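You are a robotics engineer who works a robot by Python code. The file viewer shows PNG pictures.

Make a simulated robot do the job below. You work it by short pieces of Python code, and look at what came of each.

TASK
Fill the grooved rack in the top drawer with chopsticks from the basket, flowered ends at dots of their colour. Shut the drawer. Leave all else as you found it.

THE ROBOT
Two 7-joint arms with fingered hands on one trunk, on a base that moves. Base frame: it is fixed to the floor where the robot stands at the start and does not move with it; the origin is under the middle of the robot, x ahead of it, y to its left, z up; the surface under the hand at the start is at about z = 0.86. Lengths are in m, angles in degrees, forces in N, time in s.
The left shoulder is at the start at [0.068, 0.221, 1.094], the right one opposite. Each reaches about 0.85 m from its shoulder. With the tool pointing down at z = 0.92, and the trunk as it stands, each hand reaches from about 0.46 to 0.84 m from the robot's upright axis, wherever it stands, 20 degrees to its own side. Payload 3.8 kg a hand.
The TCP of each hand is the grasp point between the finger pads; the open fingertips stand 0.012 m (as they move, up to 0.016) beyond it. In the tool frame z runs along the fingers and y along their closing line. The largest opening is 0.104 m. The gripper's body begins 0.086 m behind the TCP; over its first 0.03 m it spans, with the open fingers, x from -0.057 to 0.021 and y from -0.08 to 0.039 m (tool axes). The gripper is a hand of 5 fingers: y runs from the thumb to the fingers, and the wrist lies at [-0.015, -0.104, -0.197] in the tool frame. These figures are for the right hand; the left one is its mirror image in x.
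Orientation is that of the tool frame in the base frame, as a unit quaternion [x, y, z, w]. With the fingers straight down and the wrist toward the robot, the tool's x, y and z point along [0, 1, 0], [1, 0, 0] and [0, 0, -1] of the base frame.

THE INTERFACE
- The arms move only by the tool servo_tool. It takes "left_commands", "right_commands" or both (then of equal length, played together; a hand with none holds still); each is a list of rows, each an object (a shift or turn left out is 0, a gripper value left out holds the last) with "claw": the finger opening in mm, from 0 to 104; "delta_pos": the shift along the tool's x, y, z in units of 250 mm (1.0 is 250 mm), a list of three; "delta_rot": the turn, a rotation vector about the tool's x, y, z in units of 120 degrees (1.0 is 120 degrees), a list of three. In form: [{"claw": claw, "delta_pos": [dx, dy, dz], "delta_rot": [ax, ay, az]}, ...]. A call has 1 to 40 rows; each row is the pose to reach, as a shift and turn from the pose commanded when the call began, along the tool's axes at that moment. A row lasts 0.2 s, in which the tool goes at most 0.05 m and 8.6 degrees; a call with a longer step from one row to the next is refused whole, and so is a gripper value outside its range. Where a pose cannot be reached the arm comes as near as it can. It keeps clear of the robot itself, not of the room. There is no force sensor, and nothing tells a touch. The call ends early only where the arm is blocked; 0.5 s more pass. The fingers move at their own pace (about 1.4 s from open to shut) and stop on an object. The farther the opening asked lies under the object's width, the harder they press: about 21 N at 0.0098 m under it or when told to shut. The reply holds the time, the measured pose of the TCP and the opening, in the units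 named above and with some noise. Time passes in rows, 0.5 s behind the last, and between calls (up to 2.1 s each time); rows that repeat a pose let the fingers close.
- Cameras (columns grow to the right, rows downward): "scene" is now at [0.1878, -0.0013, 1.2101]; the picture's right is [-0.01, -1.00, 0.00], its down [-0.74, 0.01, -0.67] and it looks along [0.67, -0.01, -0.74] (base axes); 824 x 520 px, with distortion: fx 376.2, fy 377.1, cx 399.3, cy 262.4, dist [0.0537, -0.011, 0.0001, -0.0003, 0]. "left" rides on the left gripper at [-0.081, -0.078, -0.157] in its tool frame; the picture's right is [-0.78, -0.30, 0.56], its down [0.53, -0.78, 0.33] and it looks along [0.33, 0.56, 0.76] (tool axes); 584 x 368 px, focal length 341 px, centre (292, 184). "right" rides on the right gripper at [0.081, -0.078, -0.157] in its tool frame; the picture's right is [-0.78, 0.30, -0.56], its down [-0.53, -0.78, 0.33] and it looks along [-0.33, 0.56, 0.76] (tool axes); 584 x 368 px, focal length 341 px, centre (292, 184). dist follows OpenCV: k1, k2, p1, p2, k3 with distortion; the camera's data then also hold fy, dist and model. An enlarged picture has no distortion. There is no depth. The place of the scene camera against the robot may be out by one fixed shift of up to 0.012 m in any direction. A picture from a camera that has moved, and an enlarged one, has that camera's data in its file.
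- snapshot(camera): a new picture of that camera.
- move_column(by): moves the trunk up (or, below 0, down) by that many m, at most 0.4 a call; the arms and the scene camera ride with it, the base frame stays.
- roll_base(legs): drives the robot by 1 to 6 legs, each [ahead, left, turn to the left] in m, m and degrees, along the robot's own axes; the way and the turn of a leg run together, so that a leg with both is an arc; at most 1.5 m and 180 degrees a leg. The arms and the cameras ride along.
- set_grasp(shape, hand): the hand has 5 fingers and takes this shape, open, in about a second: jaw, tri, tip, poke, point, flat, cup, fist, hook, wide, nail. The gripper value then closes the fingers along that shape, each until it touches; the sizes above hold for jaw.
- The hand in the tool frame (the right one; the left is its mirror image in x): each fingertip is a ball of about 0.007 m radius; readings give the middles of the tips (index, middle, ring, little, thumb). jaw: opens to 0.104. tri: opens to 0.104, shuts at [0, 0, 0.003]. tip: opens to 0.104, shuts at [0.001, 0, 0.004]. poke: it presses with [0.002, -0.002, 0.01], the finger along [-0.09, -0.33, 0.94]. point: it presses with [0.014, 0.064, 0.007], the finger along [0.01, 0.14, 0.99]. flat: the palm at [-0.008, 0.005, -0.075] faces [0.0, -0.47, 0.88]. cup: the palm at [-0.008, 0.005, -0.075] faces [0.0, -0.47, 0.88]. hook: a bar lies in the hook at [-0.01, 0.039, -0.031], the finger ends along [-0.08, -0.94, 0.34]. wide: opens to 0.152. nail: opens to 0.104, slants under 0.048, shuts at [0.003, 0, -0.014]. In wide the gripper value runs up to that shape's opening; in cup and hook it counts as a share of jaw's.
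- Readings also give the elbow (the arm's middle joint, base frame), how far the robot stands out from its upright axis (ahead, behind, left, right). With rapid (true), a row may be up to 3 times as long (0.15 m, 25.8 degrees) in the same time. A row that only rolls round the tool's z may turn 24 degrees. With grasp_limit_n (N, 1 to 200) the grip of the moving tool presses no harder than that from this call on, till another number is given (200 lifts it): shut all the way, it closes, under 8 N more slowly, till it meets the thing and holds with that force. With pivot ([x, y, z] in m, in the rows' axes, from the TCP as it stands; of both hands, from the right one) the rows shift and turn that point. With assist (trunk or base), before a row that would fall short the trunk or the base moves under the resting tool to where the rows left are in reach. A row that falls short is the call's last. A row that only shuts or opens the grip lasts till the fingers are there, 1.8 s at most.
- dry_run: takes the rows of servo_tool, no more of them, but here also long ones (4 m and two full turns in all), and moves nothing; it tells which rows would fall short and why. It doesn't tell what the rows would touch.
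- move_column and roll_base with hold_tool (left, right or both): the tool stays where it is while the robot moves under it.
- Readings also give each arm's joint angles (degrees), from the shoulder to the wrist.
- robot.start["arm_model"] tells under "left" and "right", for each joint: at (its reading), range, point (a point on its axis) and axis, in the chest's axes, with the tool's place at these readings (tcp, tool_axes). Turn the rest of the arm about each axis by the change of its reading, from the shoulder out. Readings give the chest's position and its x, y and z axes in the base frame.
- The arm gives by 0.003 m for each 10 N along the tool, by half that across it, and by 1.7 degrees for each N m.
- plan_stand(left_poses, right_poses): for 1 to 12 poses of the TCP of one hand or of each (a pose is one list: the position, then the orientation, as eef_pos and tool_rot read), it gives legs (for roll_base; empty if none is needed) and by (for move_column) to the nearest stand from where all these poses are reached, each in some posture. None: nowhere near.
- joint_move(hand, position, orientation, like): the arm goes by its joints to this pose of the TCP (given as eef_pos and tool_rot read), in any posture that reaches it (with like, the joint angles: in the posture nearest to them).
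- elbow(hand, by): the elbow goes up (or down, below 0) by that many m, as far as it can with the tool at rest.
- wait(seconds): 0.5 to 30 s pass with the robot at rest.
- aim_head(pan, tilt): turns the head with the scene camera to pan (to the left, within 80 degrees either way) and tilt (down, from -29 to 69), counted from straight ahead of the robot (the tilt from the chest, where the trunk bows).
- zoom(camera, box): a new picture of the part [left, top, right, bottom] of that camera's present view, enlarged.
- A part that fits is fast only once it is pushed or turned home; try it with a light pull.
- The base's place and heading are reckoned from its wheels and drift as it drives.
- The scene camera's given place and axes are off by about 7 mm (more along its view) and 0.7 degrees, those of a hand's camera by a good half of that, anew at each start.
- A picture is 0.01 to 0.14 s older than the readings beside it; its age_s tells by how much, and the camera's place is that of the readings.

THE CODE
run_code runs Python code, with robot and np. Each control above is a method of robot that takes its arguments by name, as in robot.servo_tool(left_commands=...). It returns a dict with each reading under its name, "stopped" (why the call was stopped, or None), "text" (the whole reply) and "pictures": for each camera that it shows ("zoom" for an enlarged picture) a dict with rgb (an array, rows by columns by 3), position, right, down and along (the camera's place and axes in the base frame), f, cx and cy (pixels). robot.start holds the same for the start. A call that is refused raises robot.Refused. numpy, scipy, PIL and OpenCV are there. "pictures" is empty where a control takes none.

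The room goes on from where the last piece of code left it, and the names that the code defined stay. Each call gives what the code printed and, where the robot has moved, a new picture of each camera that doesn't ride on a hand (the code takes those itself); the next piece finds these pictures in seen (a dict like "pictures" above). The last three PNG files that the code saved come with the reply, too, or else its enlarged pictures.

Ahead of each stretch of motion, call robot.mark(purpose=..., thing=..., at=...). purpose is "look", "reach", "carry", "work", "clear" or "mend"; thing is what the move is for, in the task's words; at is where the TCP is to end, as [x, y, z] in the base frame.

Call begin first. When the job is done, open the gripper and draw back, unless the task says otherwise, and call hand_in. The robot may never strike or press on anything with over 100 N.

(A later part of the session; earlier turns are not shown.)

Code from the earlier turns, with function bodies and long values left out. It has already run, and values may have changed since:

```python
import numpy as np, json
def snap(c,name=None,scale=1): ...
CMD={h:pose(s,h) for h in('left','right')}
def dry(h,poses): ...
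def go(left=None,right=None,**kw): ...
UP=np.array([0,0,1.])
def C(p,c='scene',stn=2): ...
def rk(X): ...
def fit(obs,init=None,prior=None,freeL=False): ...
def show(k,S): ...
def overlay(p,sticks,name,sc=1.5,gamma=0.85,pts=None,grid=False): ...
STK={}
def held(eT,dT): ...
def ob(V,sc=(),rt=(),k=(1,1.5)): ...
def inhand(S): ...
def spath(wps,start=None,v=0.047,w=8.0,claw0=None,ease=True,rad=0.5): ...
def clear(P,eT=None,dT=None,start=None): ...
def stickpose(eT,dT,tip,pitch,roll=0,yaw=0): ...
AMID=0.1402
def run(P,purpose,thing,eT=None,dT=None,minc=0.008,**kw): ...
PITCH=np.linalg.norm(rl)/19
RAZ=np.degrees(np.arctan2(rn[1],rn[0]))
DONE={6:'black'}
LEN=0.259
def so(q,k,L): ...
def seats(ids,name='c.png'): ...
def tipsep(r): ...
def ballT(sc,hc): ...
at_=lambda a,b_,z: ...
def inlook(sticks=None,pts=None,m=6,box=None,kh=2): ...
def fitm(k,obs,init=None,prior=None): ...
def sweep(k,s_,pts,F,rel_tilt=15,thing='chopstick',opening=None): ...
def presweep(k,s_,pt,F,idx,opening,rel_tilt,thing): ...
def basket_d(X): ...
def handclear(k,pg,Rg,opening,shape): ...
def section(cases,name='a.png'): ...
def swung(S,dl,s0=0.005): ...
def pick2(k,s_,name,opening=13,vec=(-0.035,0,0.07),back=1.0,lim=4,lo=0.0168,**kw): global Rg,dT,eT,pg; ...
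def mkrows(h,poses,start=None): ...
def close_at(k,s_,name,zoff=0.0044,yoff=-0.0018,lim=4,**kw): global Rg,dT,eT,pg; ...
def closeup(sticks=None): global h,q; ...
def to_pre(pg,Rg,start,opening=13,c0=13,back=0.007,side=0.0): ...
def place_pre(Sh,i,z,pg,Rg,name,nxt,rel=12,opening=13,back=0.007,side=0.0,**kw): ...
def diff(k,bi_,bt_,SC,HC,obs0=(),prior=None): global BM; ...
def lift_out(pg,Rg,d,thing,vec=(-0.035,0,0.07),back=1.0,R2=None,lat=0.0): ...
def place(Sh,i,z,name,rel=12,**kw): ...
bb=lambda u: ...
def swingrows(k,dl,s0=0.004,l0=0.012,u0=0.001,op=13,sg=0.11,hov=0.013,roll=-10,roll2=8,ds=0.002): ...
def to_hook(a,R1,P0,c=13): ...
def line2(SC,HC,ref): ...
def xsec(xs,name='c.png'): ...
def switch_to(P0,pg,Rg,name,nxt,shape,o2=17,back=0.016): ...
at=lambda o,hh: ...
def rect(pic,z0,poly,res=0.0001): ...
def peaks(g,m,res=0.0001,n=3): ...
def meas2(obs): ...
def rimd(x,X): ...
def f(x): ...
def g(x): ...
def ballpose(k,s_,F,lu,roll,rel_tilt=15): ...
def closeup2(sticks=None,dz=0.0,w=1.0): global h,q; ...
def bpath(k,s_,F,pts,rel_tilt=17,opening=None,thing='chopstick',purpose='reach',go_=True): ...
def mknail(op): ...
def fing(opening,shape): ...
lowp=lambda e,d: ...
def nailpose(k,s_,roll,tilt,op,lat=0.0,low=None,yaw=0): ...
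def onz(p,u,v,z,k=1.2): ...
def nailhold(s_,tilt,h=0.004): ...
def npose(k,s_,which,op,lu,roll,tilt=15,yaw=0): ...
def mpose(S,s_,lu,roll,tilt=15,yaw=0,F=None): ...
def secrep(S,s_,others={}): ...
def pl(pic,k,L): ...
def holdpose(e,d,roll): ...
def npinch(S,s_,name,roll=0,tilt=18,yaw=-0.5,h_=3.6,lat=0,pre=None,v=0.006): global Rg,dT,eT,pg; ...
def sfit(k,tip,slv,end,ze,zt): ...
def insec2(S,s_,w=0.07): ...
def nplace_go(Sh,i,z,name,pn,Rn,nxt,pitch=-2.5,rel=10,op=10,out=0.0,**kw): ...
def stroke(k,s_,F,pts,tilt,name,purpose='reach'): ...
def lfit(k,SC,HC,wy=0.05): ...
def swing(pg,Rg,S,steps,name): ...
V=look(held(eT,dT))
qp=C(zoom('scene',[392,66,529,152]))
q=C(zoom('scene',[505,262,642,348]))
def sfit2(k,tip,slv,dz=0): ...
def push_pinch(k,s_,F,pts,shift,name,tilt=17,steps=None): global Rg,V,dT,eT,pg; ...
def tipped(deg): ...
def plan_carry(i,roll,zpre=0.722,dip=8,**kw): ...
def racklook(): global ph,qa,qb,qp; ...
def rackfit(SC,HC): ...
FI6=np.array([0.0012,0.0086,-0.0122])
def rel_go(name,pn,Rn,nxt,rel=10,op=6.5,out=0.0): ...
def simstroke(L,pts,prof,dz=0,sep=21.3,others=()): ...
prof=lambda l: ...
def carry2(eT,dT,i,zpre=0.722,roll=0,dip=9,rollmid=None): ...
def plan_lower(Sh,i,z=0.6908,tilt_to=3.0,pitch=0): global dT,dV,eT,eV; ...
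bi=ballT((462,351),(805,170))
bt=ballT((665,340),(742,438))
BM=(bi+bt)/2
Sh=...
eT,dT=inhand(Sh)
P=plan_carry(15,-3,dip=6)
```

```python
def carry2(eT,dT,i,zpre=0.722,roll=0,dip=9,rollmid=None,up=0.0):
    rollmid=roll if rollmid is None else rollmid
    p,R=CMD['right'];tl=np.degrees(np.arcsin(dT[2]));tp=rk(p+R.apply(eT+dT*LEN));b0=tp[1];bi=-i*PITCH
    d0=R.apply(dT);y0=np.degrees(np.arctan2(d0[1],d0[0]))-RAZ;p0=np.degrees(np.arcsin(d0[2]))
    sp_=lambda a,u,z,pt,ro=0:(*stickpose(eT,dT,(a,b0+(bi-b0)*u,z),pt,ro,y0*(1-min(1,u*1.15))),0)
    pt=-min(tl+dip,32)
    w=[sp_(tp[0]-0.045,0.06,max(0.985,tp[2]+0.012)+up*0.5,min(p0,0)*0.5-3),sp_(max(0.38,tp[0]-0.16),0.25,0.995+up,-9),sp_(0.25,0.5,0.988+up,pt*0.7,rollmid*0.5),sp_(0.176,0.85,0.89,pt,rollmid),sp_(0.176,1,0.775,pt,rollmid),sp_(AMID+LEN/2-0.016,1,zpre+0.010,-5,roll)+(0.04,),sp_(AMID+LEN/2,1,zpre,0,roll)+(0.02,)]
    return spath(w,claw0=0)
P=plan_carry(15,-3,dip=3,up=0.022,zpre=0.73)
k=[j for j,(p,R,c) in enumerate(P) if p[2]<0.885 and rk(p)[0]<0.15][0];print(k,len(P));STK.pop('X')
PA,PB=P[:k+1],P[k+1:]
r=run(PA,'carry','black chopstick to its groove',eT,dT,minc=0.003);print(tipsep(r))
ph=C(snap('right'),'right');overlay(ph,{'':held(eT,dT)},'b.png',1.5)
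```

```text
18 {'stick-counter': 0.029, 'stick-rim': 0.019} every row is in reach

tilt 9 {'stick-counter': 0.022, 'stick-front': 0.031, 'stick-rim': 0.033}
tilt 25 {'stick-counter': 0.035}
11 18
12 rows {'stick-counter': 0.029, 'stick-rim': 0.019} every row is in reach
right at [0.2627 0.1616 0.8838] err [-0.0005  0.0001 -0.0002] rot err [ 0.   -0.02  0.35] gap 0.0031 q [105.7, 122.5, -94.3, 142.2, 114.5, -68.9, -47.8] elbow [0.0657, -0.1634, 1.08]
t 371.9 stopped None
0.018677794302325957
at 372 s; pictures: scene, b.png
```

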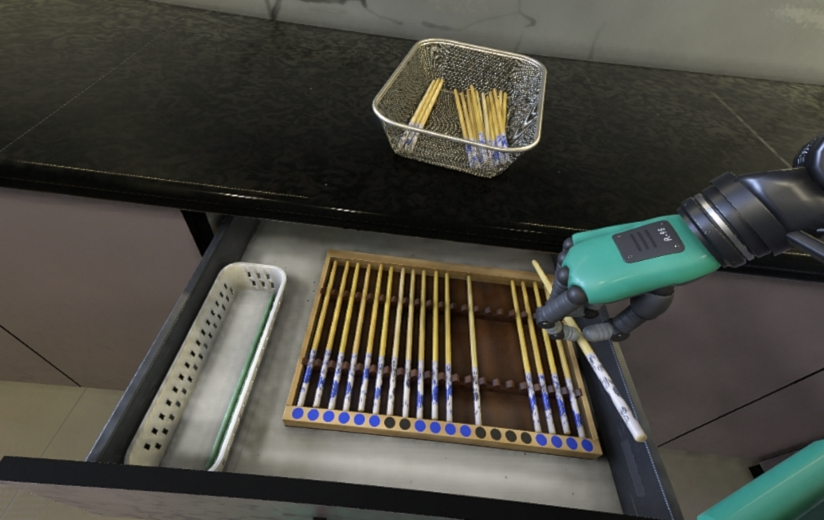

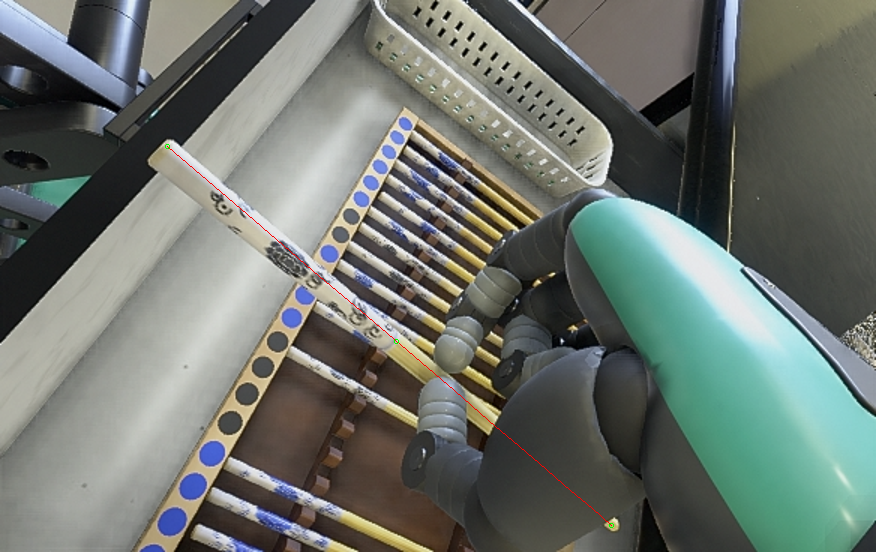

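```python
p,R,_=PB[-1];PB=PB+[(p-UP*0.008,R,0)]
r=run(PB,'carry','black chopstick to its groove',eT,dT,minc=0.003)
```

```text
7 rows {'stick-counter': 0.03} every row is in reach
right at [0.3512 0.1558 0.7148] err [-0.0003 -0.0007  0.0005] rot err [-0.14 -0.2  -0.05] gap 0.0031 q [99.9, 109.2, -123.8, 126.7, 89.6, -27.5, -61.9] elbow [0.1249, -0.1514, 1.0783]
t 373.9 stopped None
at 374 s; pictures: scene
```

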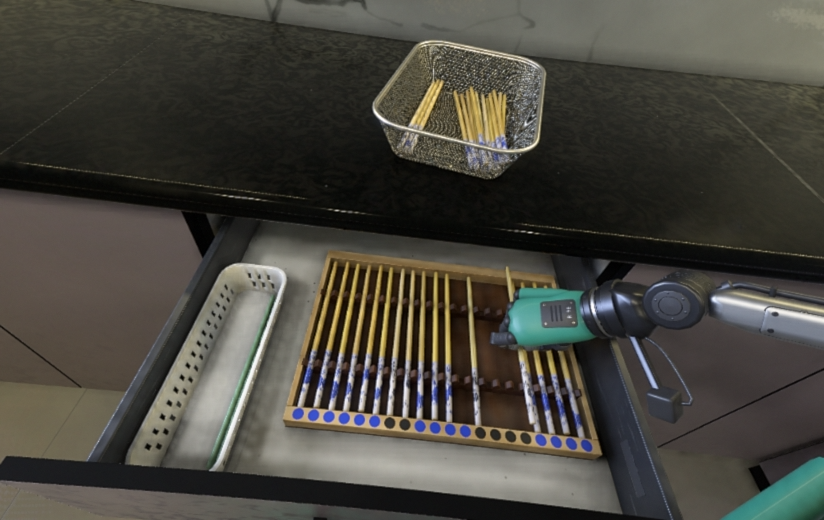

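```python
racklook()
```

```text
at 374 s; pictures: a.png, b.png, c.png
```

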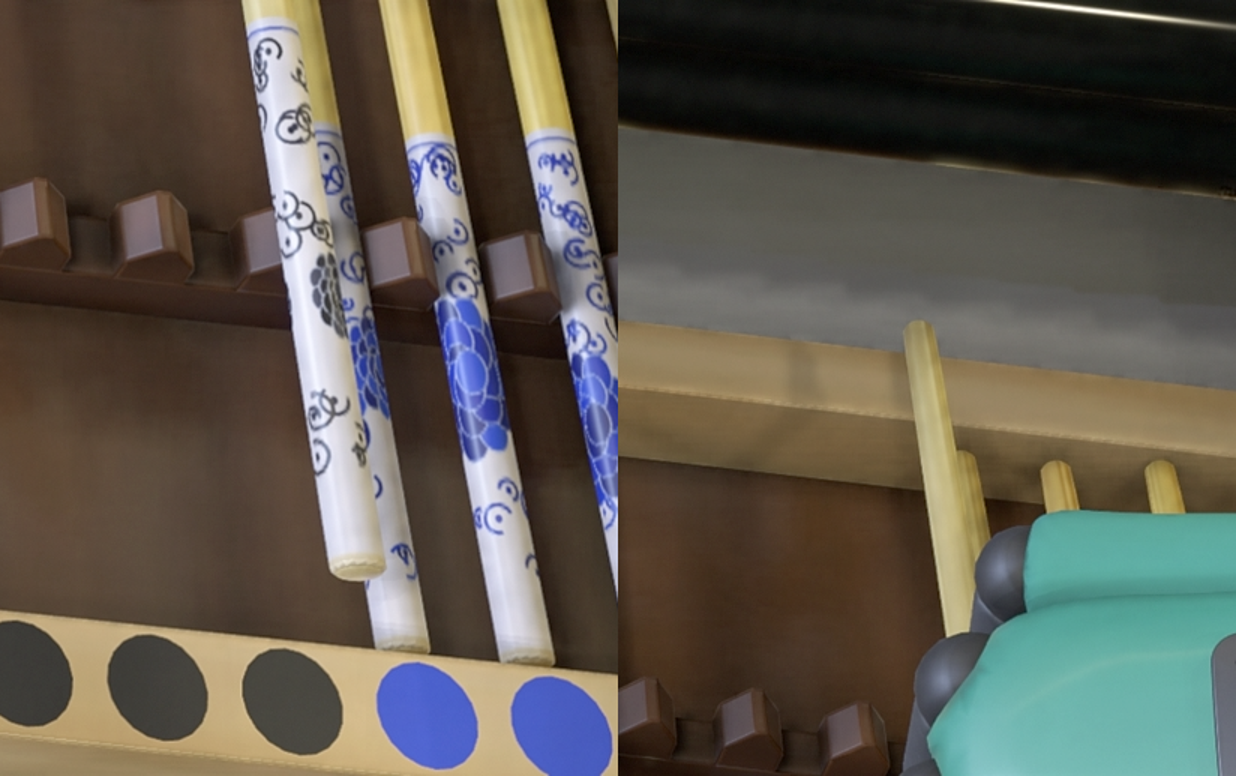

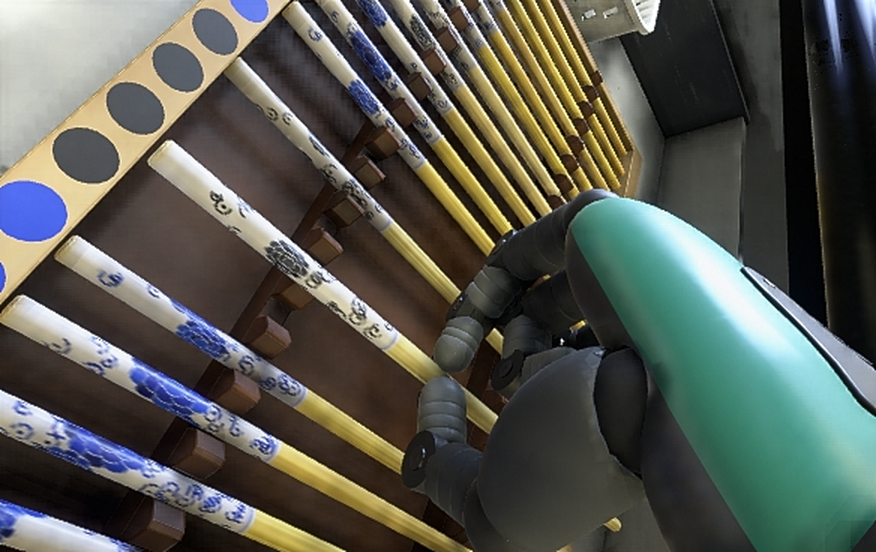

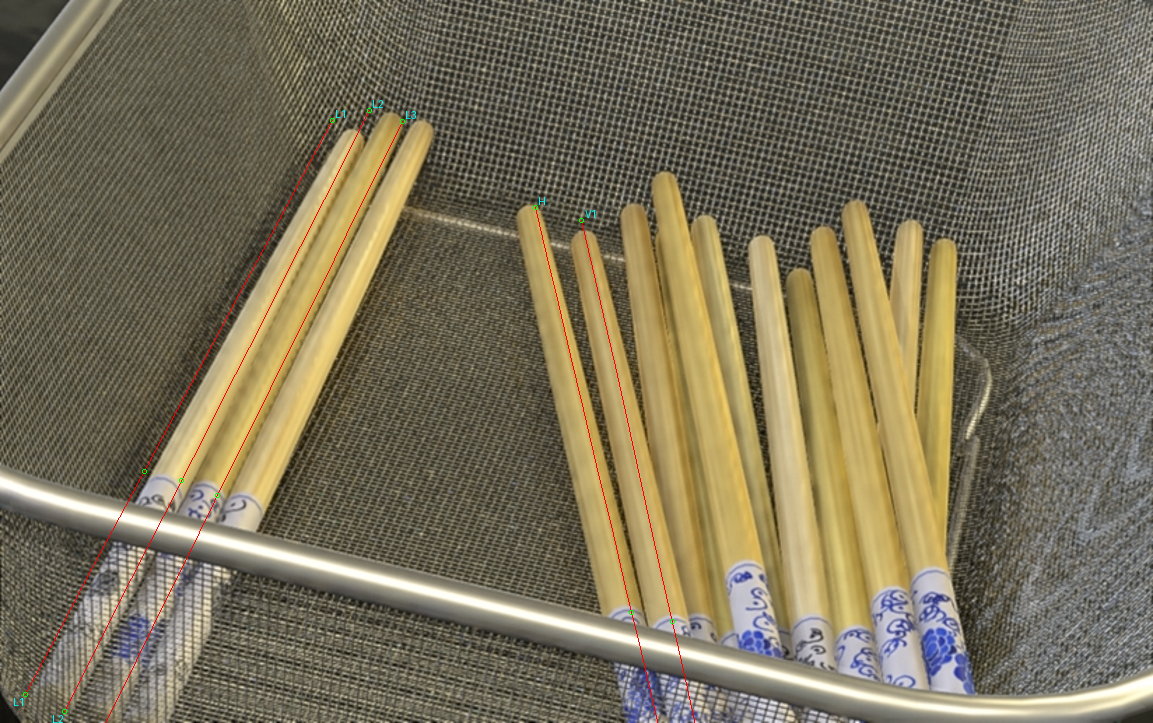

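```python
Sh=rackfit([('e',357,567),('s',272,26),('t',918,330),('o',958,620)],[('e',160,153),('s',392,346),('o',490,424),('t',616,527)])
sfit2('L3',(421,129),(243,503),-0.001);sfit2('L2',(389,120),(204,492),-0.002);sfit2('L1',(351,137),(162,486),-0.002);sfit2('H',(528,214),(627,618),-0.002)
STK['V1']=fit(so(qp,1.4,[('t',584,239),('s',673,627)]),STK['V1'],prior=lambda e,d:[(e[2]-0.883)/0.001,((e+d*LEN)[2]-0.876)/0.002]);show('V1',STK['V1'])
print(insec2(STK['L3'],0.110,0.095))
P=plan_lower(Sh,15,z=0.6925,tilt_to=0,pitch=-1)
pn,Rn=mpose(STK['L3'],0.110,(2.5,17),15,tilt=17,F=FI6,yaw=0)
print(pn,dry('right',[(pn,Rn,None)])[:22],handclear('L3',pn,Rn,6.5,'nail'),handclear('L3',*mpose(STK['L3'],0.11,(2.5,9),15,tilt=17,F=FI6),6.5,'nail'))
```

```text
end [ 0.0095 -0.3     0.7208] tip [ 0.2684 -0.2978  0.7251] cost 4.0 pitch 1.0 groove b -0.2987
in tool: dir [-0.9628  0.0152  0.2696] yaw 0.9 tilt 15.6 grip at 0.1132 nearest [-0.0023 -0.0036 -0.0079]
L3 end [0.5566 0.3625 0.8748] az -8.2 pitch 2.0 L 0.2590 cost 0.0 tip [0.8128 0.3258 0.8837]
L2 end [0.5541 0.3705 0.8774] az -8.2 pitch 1.8 L 0.2590 cost 0.0 tip [0.8103 0.3335 0.8857]
L1 end [0.5455 0.3787 0.8842] az -8.3 pitch 0.0 L 0.2590 cost 0.3 tip [0.8018 0.3415 0.8843]
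H end [0.5362 0.2595 0.8775] az 8.7 pitch -0.1 L 0.2590 cost 0.2 tip [0.7922 0.2987 0.8772]
V1 end [0.5302 0.2538 0.8831] az 7.0 pitch -1.6 L 0.2590 cost 0.0 tip [0.7872 0.2852 0.8756]
{'L1': (14.3, 5.6, 123), 'L2': (7.5, 2.5, 114), 'L3': (0.0, 0.0, 110), 'H': (-69.8, -1.2, 121), 'V1': (-78.7, 0.9, 125), 'H2': (-90.5, -0.1, 117), 'Q': (-94.6, 7.7, 108)}
in tool: dir [-0.9628  0.0152  0.2696] yaw 0.9 tilt 15.6 grip at 0.1132 nearest [-0.0023 -0.0036 -0.0079]
turn [-0.1  2.  -0.5] shift [ 0.0013  0.0002 -0.0305]
{} every row is in reach

[ 0.0107 -0.2987  0.7133] [ 0.0687 -0.2987  0.7123] [ 0.2697 -0.2987  0.7088]
[ 0.0107 -0.2987  0.7031] [ 0.0687 -0.2987  0.7021] [ 0.2697 -0.2987  0.6986]
[ 0.0107 -0.2987  0.6966] [ 0.0687 -0.2987  0.6955] [ 0.2697 -0.2987  0.692 ]
[ 0.0107 -0.2987  0.6948] [ 0.0687 -0.2987  0.6937] [ 0.2697 -0.2987  0.6902]
[0.6696 0.3434 0.8826] every row is in reach
 {'basket': '4(4)'} {'L1': '-1.5', 'L2': '-1.1', 'basket': '2(4)'}
at 374 s; pictures: scene
```

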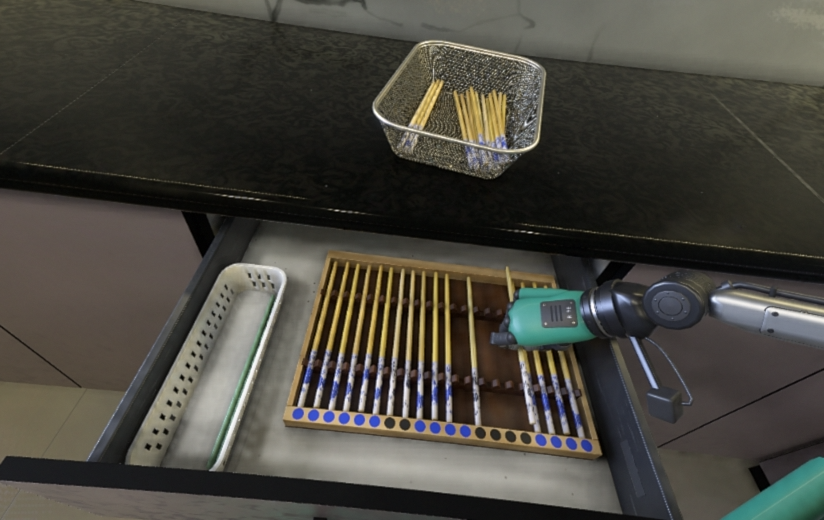

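```python
def set_go(P,name,pn,Rn,nxt,op=6.5):
    robot.mark(purpose='carry',thing=name+' into its groove',at=[float(v) for v in P[-1][0]])
    p,R,_=P[-1];r=go(right=P+[(p,R,10)])
    P0=[(p+UP*0.007,R,10),(p+UP*0.022,R,10)]
    return run(P0+to_pre(pn,Rn,P0[-1][:2],op,10,0.0,0.0),'reach',nxt+' in the basket',minc=0.002)
r=set_go(P,'black chopstick',pn,Rn,'next black chopstick')
closeup2({k:STK[k] for k in['L3','L2','L1']},dz=0.008,w=1.3);seats([15,16])
```

```text
right at [0.3517 0.156  0.6825] err [-0.0007 -0.0009 -0.0019] rot err [-0.18 -0.06  0.48] gap 0.0103 q [98.6, 103.4, -127.4, 121.6, 93.2, -23.0, -64.1] elbow [0.1499, -0.1441, 1.0767]
t 376.0 stopped None
21 rows {'hand-counter': 0.023, 'hand-rim': 0.006} every row is in reach
right at [0.6703 0.3438 0.8805] err [ 0.0007  0.0004 -0.0021] rot err [-0.2  -0.11  0.13] gap 0.0066 q [92.5, 55.5, -83.8, 60.9, 122.0, -40.5, -68.6] elbow [0.317, 0.033, 1.0633]
t 380.7 stopped None
at 381 s; pictures: scene, a.png, b.png, c.png
```

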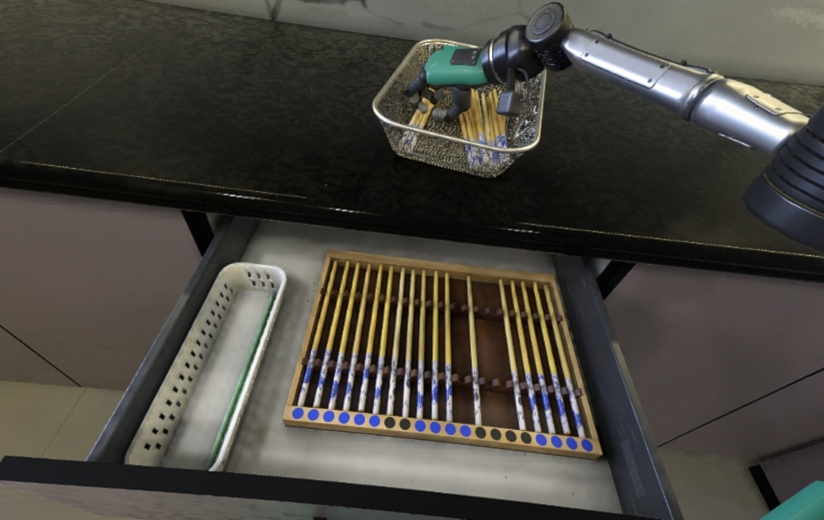

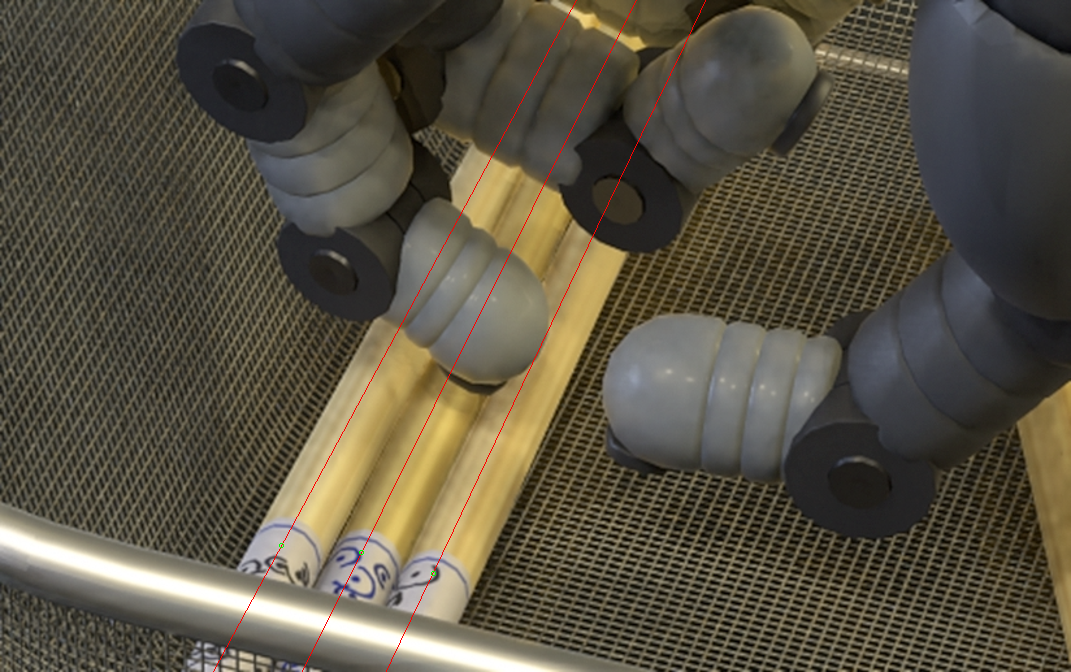

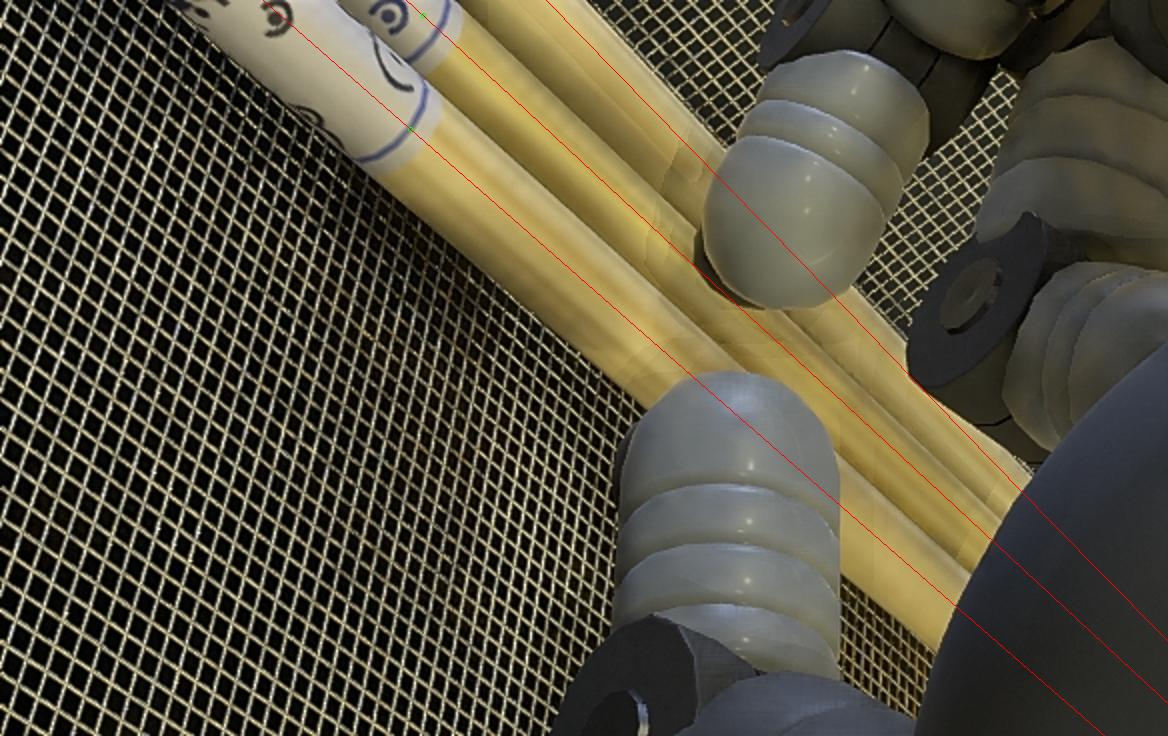

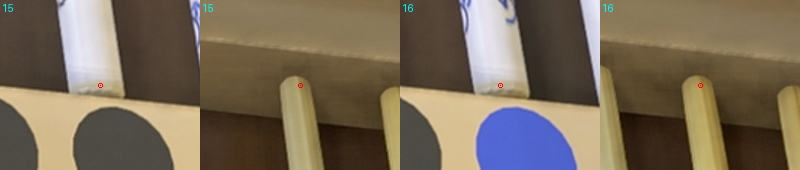

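```python
DONE[15]='black'
bi=ballT((487,320),(794,220));bt=ballT((674,388),(728,483));BM=(bi+bt)/2
lfit('L3',[(594,260),(505,425),(433,567,'s')],[(252,5),(405,135,'s'),(680,378),(915,588)])
lfit('L2',[(532,215),(425,430),(363,545,'s')],[(428,42,'s'),(650,240),(950,520)])
lfit('L1',[(360,400),(285,535,'s')],[(535,5),(680,152),(1000,478)])
secrep(STK['L3'],0.110,{k:STK[k] for k in['L1','L2','H','V1']})
```

```text
[0.6651 0.3493 0.8952] [0.0006, 0.0006] tool [ 0.0014  0.0083 -0.0119]
[0.663  0.328  0.8913] [0.0001, 0.0001] tool [ 0.0001 -0.0134 -0.0134]
L3 end [0.558  0.3641 0.8736] az -9.1 pitch 2.1 L 0.2590 cost 0.8 tip [0.8136 0.3234 0.8829]
L2 end [0.557  0.3709 0.8758] az -8.4 pitch 1.8 L 0.2590 cost 0.6 tip [0.813  0.3329 0.8841]
L1 end [0.5485 0.3788 0.8828] az -8.2 pitch 0.0 L 0.2590 cost 0.5 tip [0.8048 0.3417 0.883 ]
{'idx': (2.3, 17.7, 109), 'th': (-19.1, 13.8, 110), 'L1': (14.7, 5.4, 110), 'L2': (7.8, 1.9, 110), 'H': (-69.8, -0.1, 110), 'V1': (-78.8, 2.0, 110)}
at 381 s; pictures: none, as the robot has not moved
```

```python
pts=[(3.2,13,16,None),(3.3,9.8,17,None),(1.5,9.0,17,None),(-2.5,8.6,16,None),(-6.5,8.3,15,None),(-10.5,8.2,14,None),(-11.5,11,14,None),(-9,14,14,None),(-3,14.5,14,None),(1,14,14,None)]
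r=stroke('L3',0.110,bi,pts,17,'black chopstick in the basket')
closeup2({k:STK[k] for k in['L3','L2','L1']},dz=0.008,w=1.3)
```

```text
right at [0.6707 0.3418 0.8792] err [0.0001 0.0002 0.0002] rot err [-0.03 -0.35  0.31] gap 0.0078 q [94.2, 55.6, -86.7, 61.4, 121.8, -39.3, -67.1] elbow [0.3202, 0.033, 1.0685]
t 383.0 stopped None
sep 0.022 [0.0034, 0.0106, -0.0124] [0.0036, -0.0112, -0.0151]
at 383 s; pictures: scene, a.png, b.png
```

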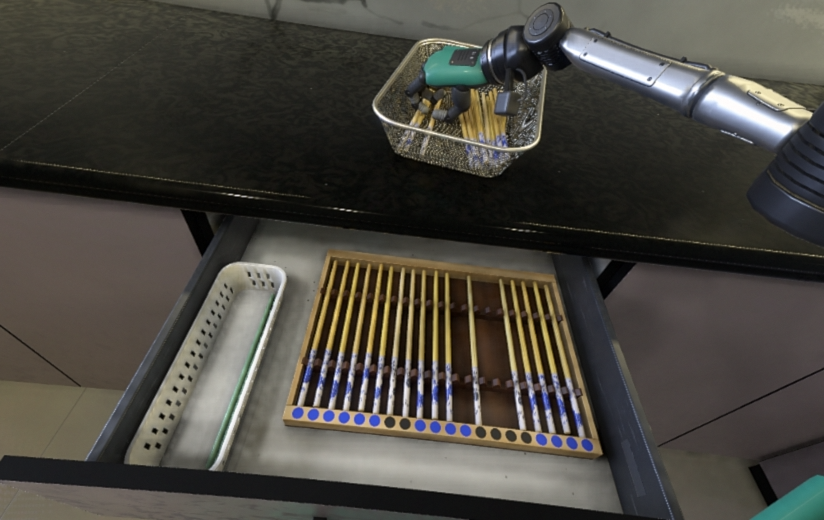

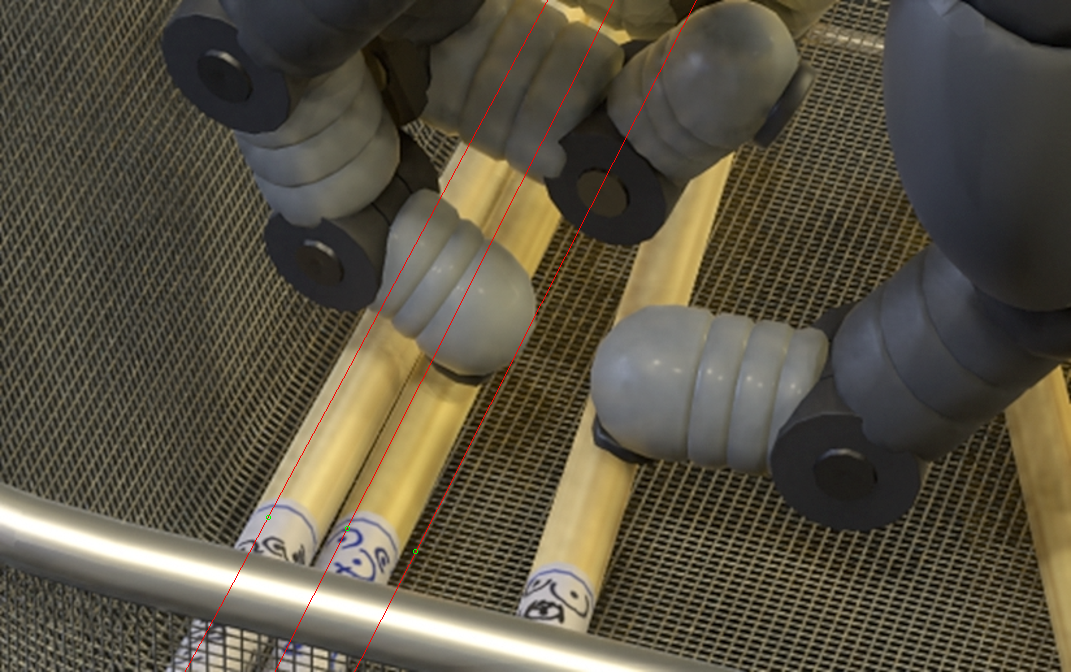

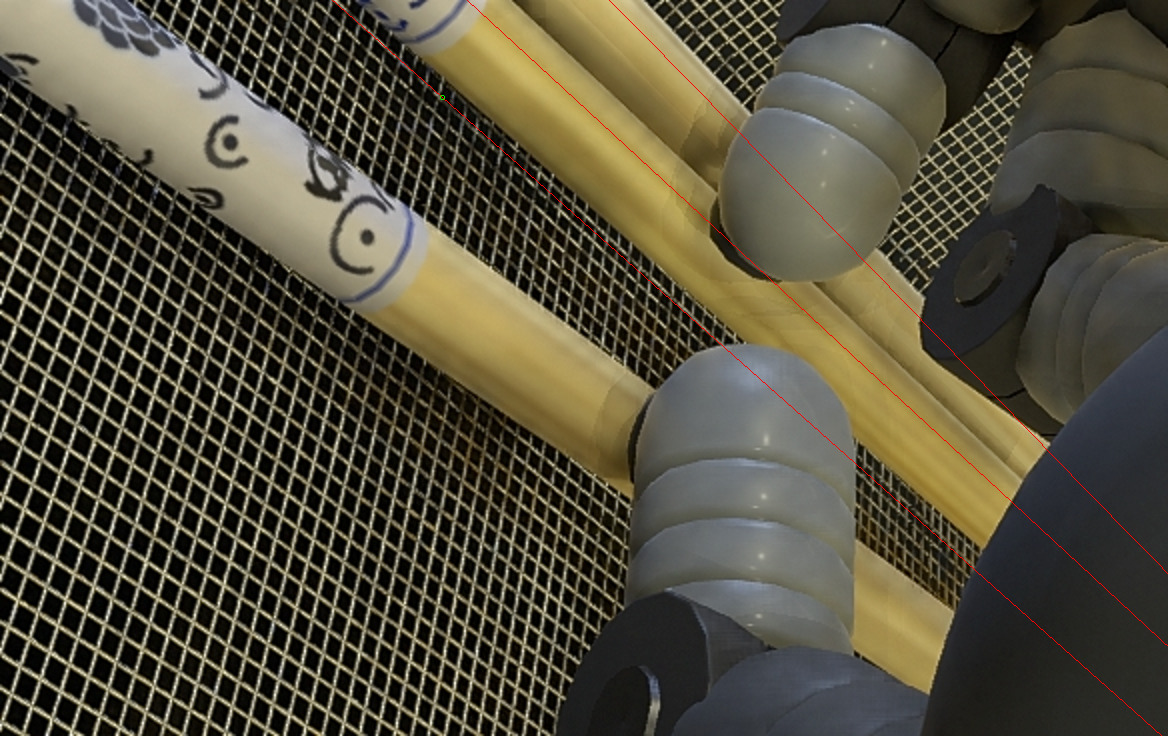

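```python
bi=ballT((475,312),(810,194));bt=ballT((662,380),(743,455));BM=(bi+bt)/2
lfit('L3',[(668,260),(597,470),(560,578,'s')],[(100,75),(388,268,'s'),(610,422),(900,615)],wy=0.1)
lfit('L2',[(528,215),(425,415),(358,528,'s')],[(447,25,'s'),(680,222),(980,505)])
secrep(STK['L3'],0.110,{k:STK[k] for k in['L1','L2','H','V1']});inhand(STK['L3'])
```

```text
[0.6654 0.3488 0.8932] [0.0006, 0.0006] tool [ 0.0018  0.0095 -0.0135]
[0.6625 0.3274 0.8899] [0.0002, 0.0002] tool [ 0.001  -0.0122 -0.0154]
L3 end [0.5537 0.3416 0.8739] az -4.7 pitch 2.3 L 0.2590 cost 1.4 tip [0.8116 0.3203 0.8844]
L2 end [0.558  0.3705 0.8744] az -9.1 pitch 1.9 L 0.2590 cost 1.4 tip [0.8136 0.3297 0.8831]
{'idx': (16.4, 14.8, 112), 'th': (-5.2, 11.5, 110), 'L1': (29.4, 4.6, 110), 'L2': (21.0, -0.3, 110), 'H': (-54.4, -1.0, 110), 'V1': (-63.3, 1.0, 110)}
in tool: dir [-0.9497  0.0743  0.3044] yaw 4.5 tilt 17.7 grip at 0.1167 nearest [-0.0013 -0.0095 -0.0016]
at 383 s; pictures: none, as the robot has not moved
```

```python
pts=[(14,15,11,None,1),(11.3,13.3,7,None,0),(9.5,9.5,6,None,0),(5.5,7.6,5,None,-1),(1,6.0,4,None,-1),(-3.5,4.5,3,None,-1.5)]
r=stroke('L3',0.109,bi,pts,17,'black chopstick in the basket')
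closeup2({k:STK[k] for k in['L3','L2']},dz=0.008,w=1.3)
```

```text
right at [0.6662 0.3195 0.8734] err [ 0.0005 -0.0004  0.0033] rot err [ 0.15 -0.14 -0.21] gap 0.0081 q [98.2, 53.7, -90.1, 59.0, 114.4, -48.1, -65.5] elbow [0.3245, 0.0452, 1.0755]
t 384.7 stopped None
sep 0.0219 [0.0034, 0.0107, -0.0143] [0.0036, -0.0112, -0.0151]
at 385 s; pictures: scene, a.png, b.png
```

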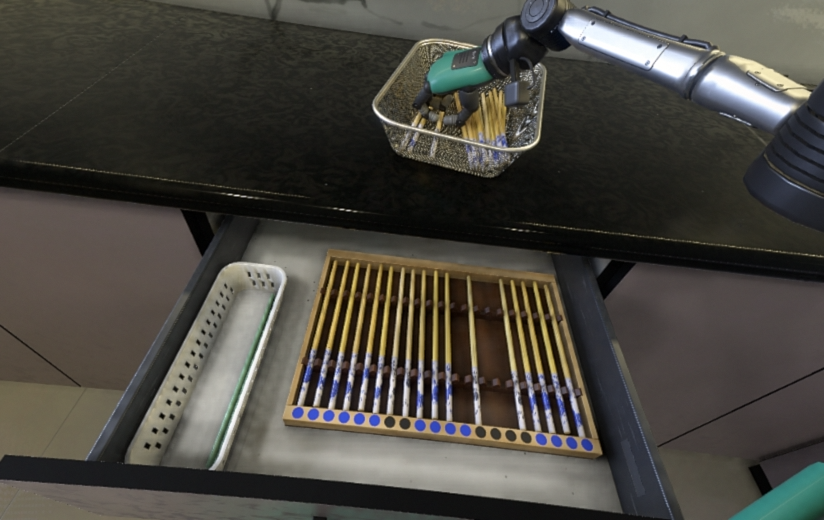

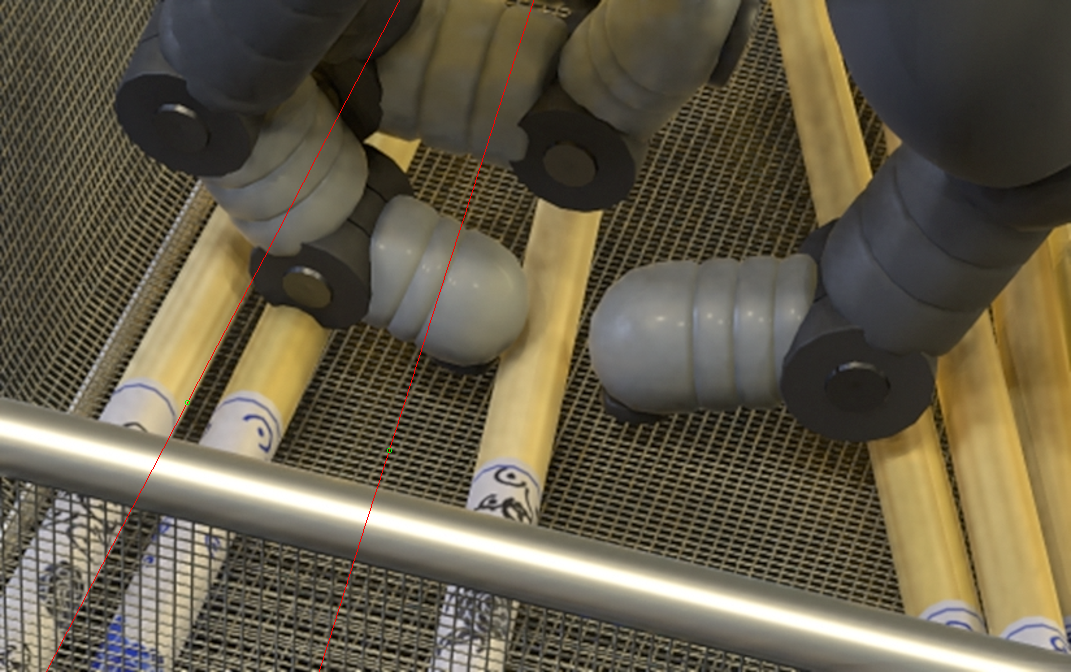

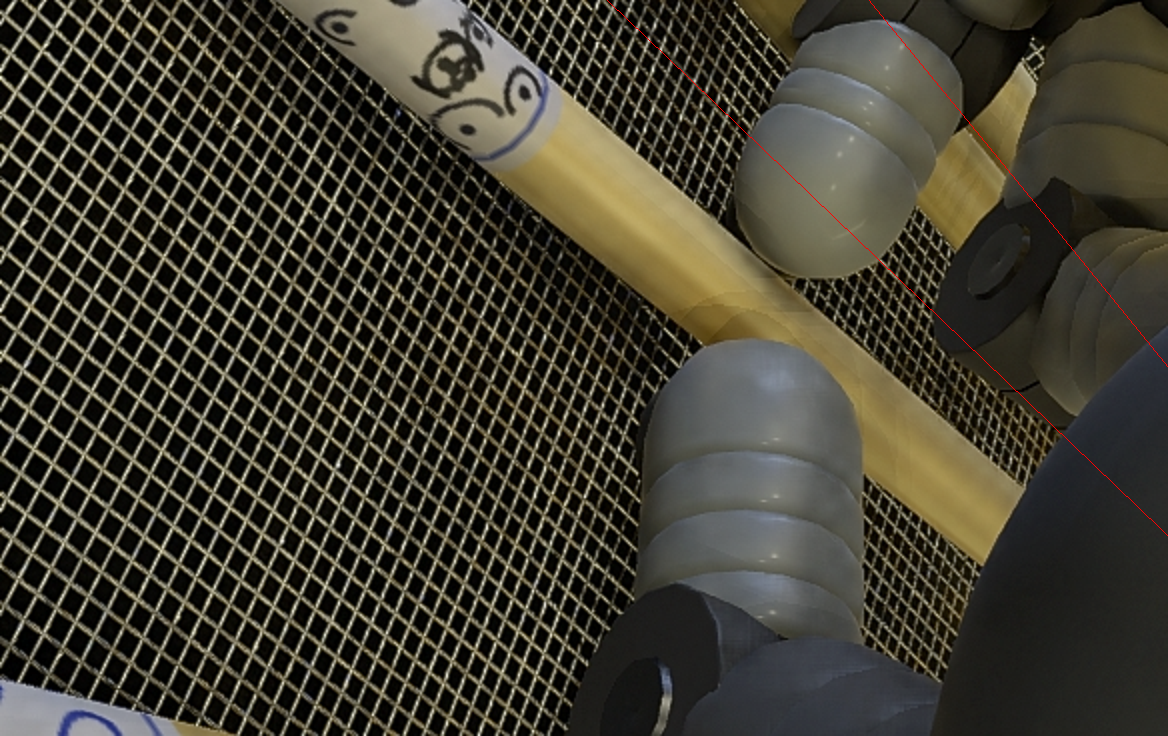

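```python
bi=ballT((468,303),(826,189));bt=ballT((660,337),(752,448));BM=(bi+bt)/2
lfit('L3',[(568,220),(532,370),(509,473,'s')],[(365,5),(528,130,'s'),(740,300),(970,505)],wy=0.1)
lfit('L2',[(292,330),(247,408,'s'),(165,560),(125,655)],[(780,15),(960,190)],wy=0.05)
S_=STK['L1'];STK['L1']=fit(so(q,1.3,[('o',228,240),('s',147,397),('o',50,570)]),S_,prior=lambda e,d:[(e[2]-0.879)/0.002,((e+d*LEN)[2]-0.881)/0.002]);show('L1',STK['L1'])
secrep(STK['L3'],0.110,{k:STK[k] for k in['L1','L2','H','V1']});inhand(STK['L3'])
```

```text
[0.6612 0.3289 0.884 ] [0.0005, 0.0005] tool [ 0.0004  0.0093 -0.0144]
[0.6599 0.3073 0.8838] [0.0001, 0.0001] tool [-0.0003 -0.0123 -0.0151]
L3 end [0.5526 0.3261 0.873 ] az -3.1 pitch 2.3 L 0.2590 cost 1.1 tip [0.811  0.3123 0.8834]
L2 end [0.5606 0.3643 0.8721] az -9.1 pitch 2.1 L 0.2590 cost 4.5 tip [0.8162 0.3233 0.8816]
L1 end [0.5534 0.3745 0.879 ] az -8.7 pitch 0.4 L 0.2590 cost 0.1 tip [0.8095 0.3354 0.881 ]
{'idx': (8.6, 6.7, 109), 'th': (-13.0, 6.4, 109), 'L1': (37.4, 2.5, 110), 'L2': (27.6, -1.5, 110), 'H': (-41.8, -0.0, 110), 'V1': (-50.7, 1.9, 110)}
in tool: dir [-0.9552  0.029   0.2945] yaw 1.7 tilt 17.1 grip at 0.1131 nearest [-0.0022  0.0005 -0.0071]
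at 385 s; pictures: none, as the robot has not moved
```

```python
r=push_pinch('L3',0.1088,FI6,[(5.5,7.0,5,0),(1,6.3,4,0,-0.5),(-2,4.2,1,0,-1),(-2.6,2.6,-1.5,0,-1.5)],-12.5,'black chopstick in the basket')
```

```text
right at [0.6668 0.3078 0.8695] err [ 0.001  -0.0009  0.0004] rot err [-0.04 -0.11  0.08] gap 0.0031 q [99.1, 52.0, -90.3, 55.6, 113.0, -53.4, -69.0] elbow [0.3267, 0.0498, 1.0832]
t 387.1 stopped None
sep 0.0184 [0.0037, 0.0086, -0.0129] [0.0017, -0.0096, -0.0147]
right at [0.6445 0.3089 0.9455] err [-0.0003 -0.001  -0.0005] rot err [-0.39  0.17  0.12] gap 0.0032 q [107.4, 51.6, -89.5, 54.8, 114.4, -66.6, -66.6] elbow [0.3254, 0.0525, 1.1085]
t 388.8 stopped None
sep 0.0185 [0.0042, 0.008, -0.0146] [0.0036, -0.0105, -0.0149]
at 389 s; pictures: scene, a.png, b.png
```

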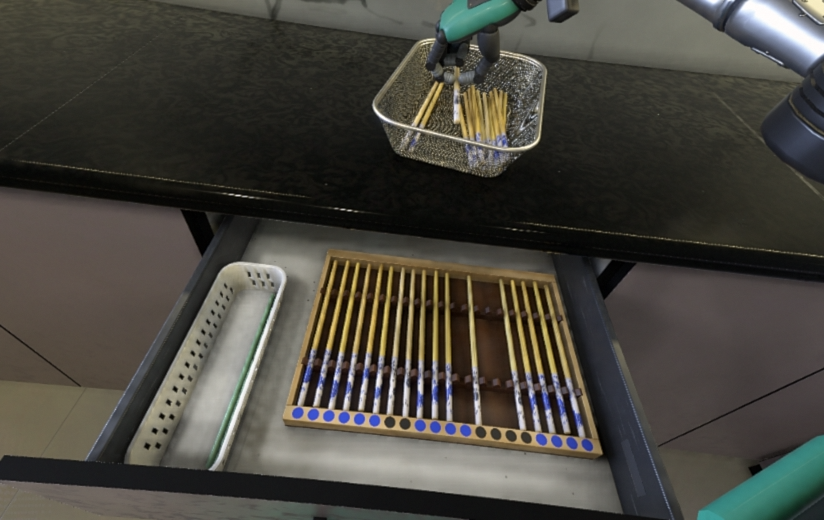

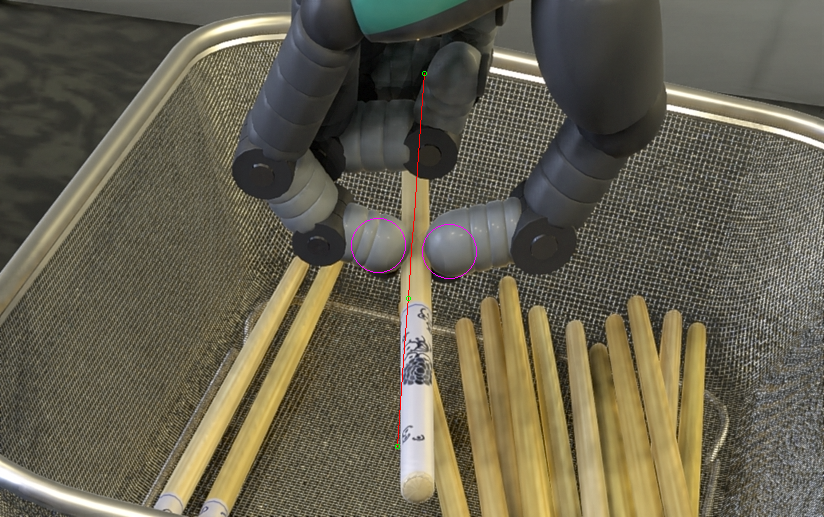

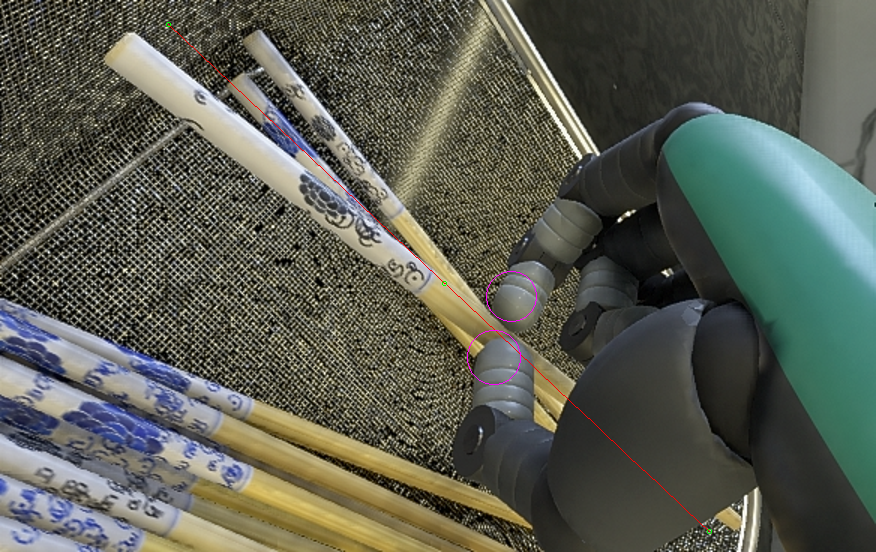

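```python
Sh=fit(ob(V,[('e',418,487),('s',417,310),('o',415,185)],[('e',119,47),('s',424,285),('o',565,392),('o',730,520)]),held(eT,dT));show('L3',Sh);eT,dT=inhand(Sh)
GI=14;P=plan_carry(14,-2,dip=10,up=0.004,zpre=0.724);STK.pop('L3')
r=run(P,'carry','black chopstick to its groove',eT,dT,minc=0.003);print(tipsep(r))
```

```text
L3 end [0.5279 0.3012 0.9515] az 2.6 pitch 1.2 L 0.2590 cost 0.5 tip [0.7865 0.3129 0.9568]
in tool: dir [-0.972   0.0188  0.2341] yaw 1.1 tilt 13.5 grip at 0.117 nearest [-0.0019 -0.0036 -0.0076]
18 {'stick-counter': 0.03, 'stick-rim': 0.011} every row is in reach

tilt 6 {'stick-counter': 0.023, 'stick-rim': 0.02}
tilt 22 {'stick-counter': 0.034, 'stick-rim': 0.024}
18 rows {'stick-counter': 0.03, 'stick-rim': 0.011} every row is in reach
right at [0.353  0.177  0.7138] err [-0.0021 -0.0002 -0.0023] rot err [-0.08 -0.17  0.32] gap 0.0018 q [103.9, 105.2, -126.4, 125.3, 90.8, -29.1, -57.9] elbow [0.1448, -0.1444, 1.073]
t 392.9 stopped None
0.01846212338816963
at 393 s; pictures: scene
```

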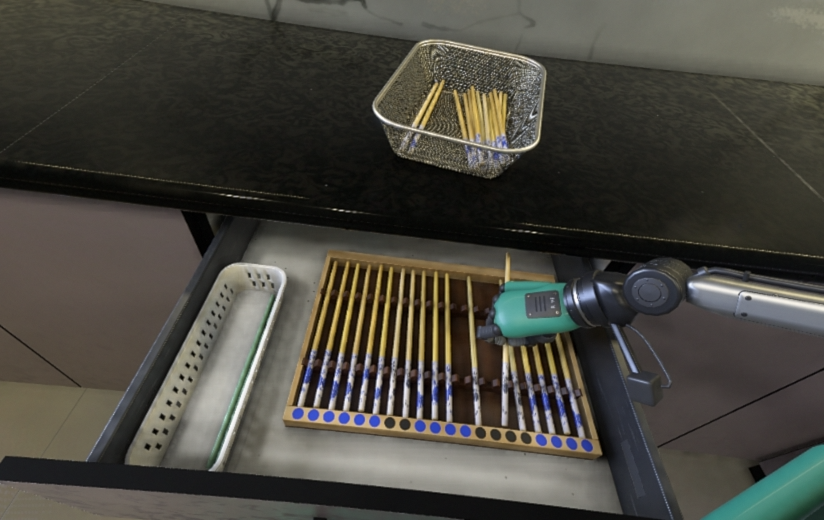

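```python
racklook()
```

```text
at 393 s; pictures: a.png, b.png, c.png
```

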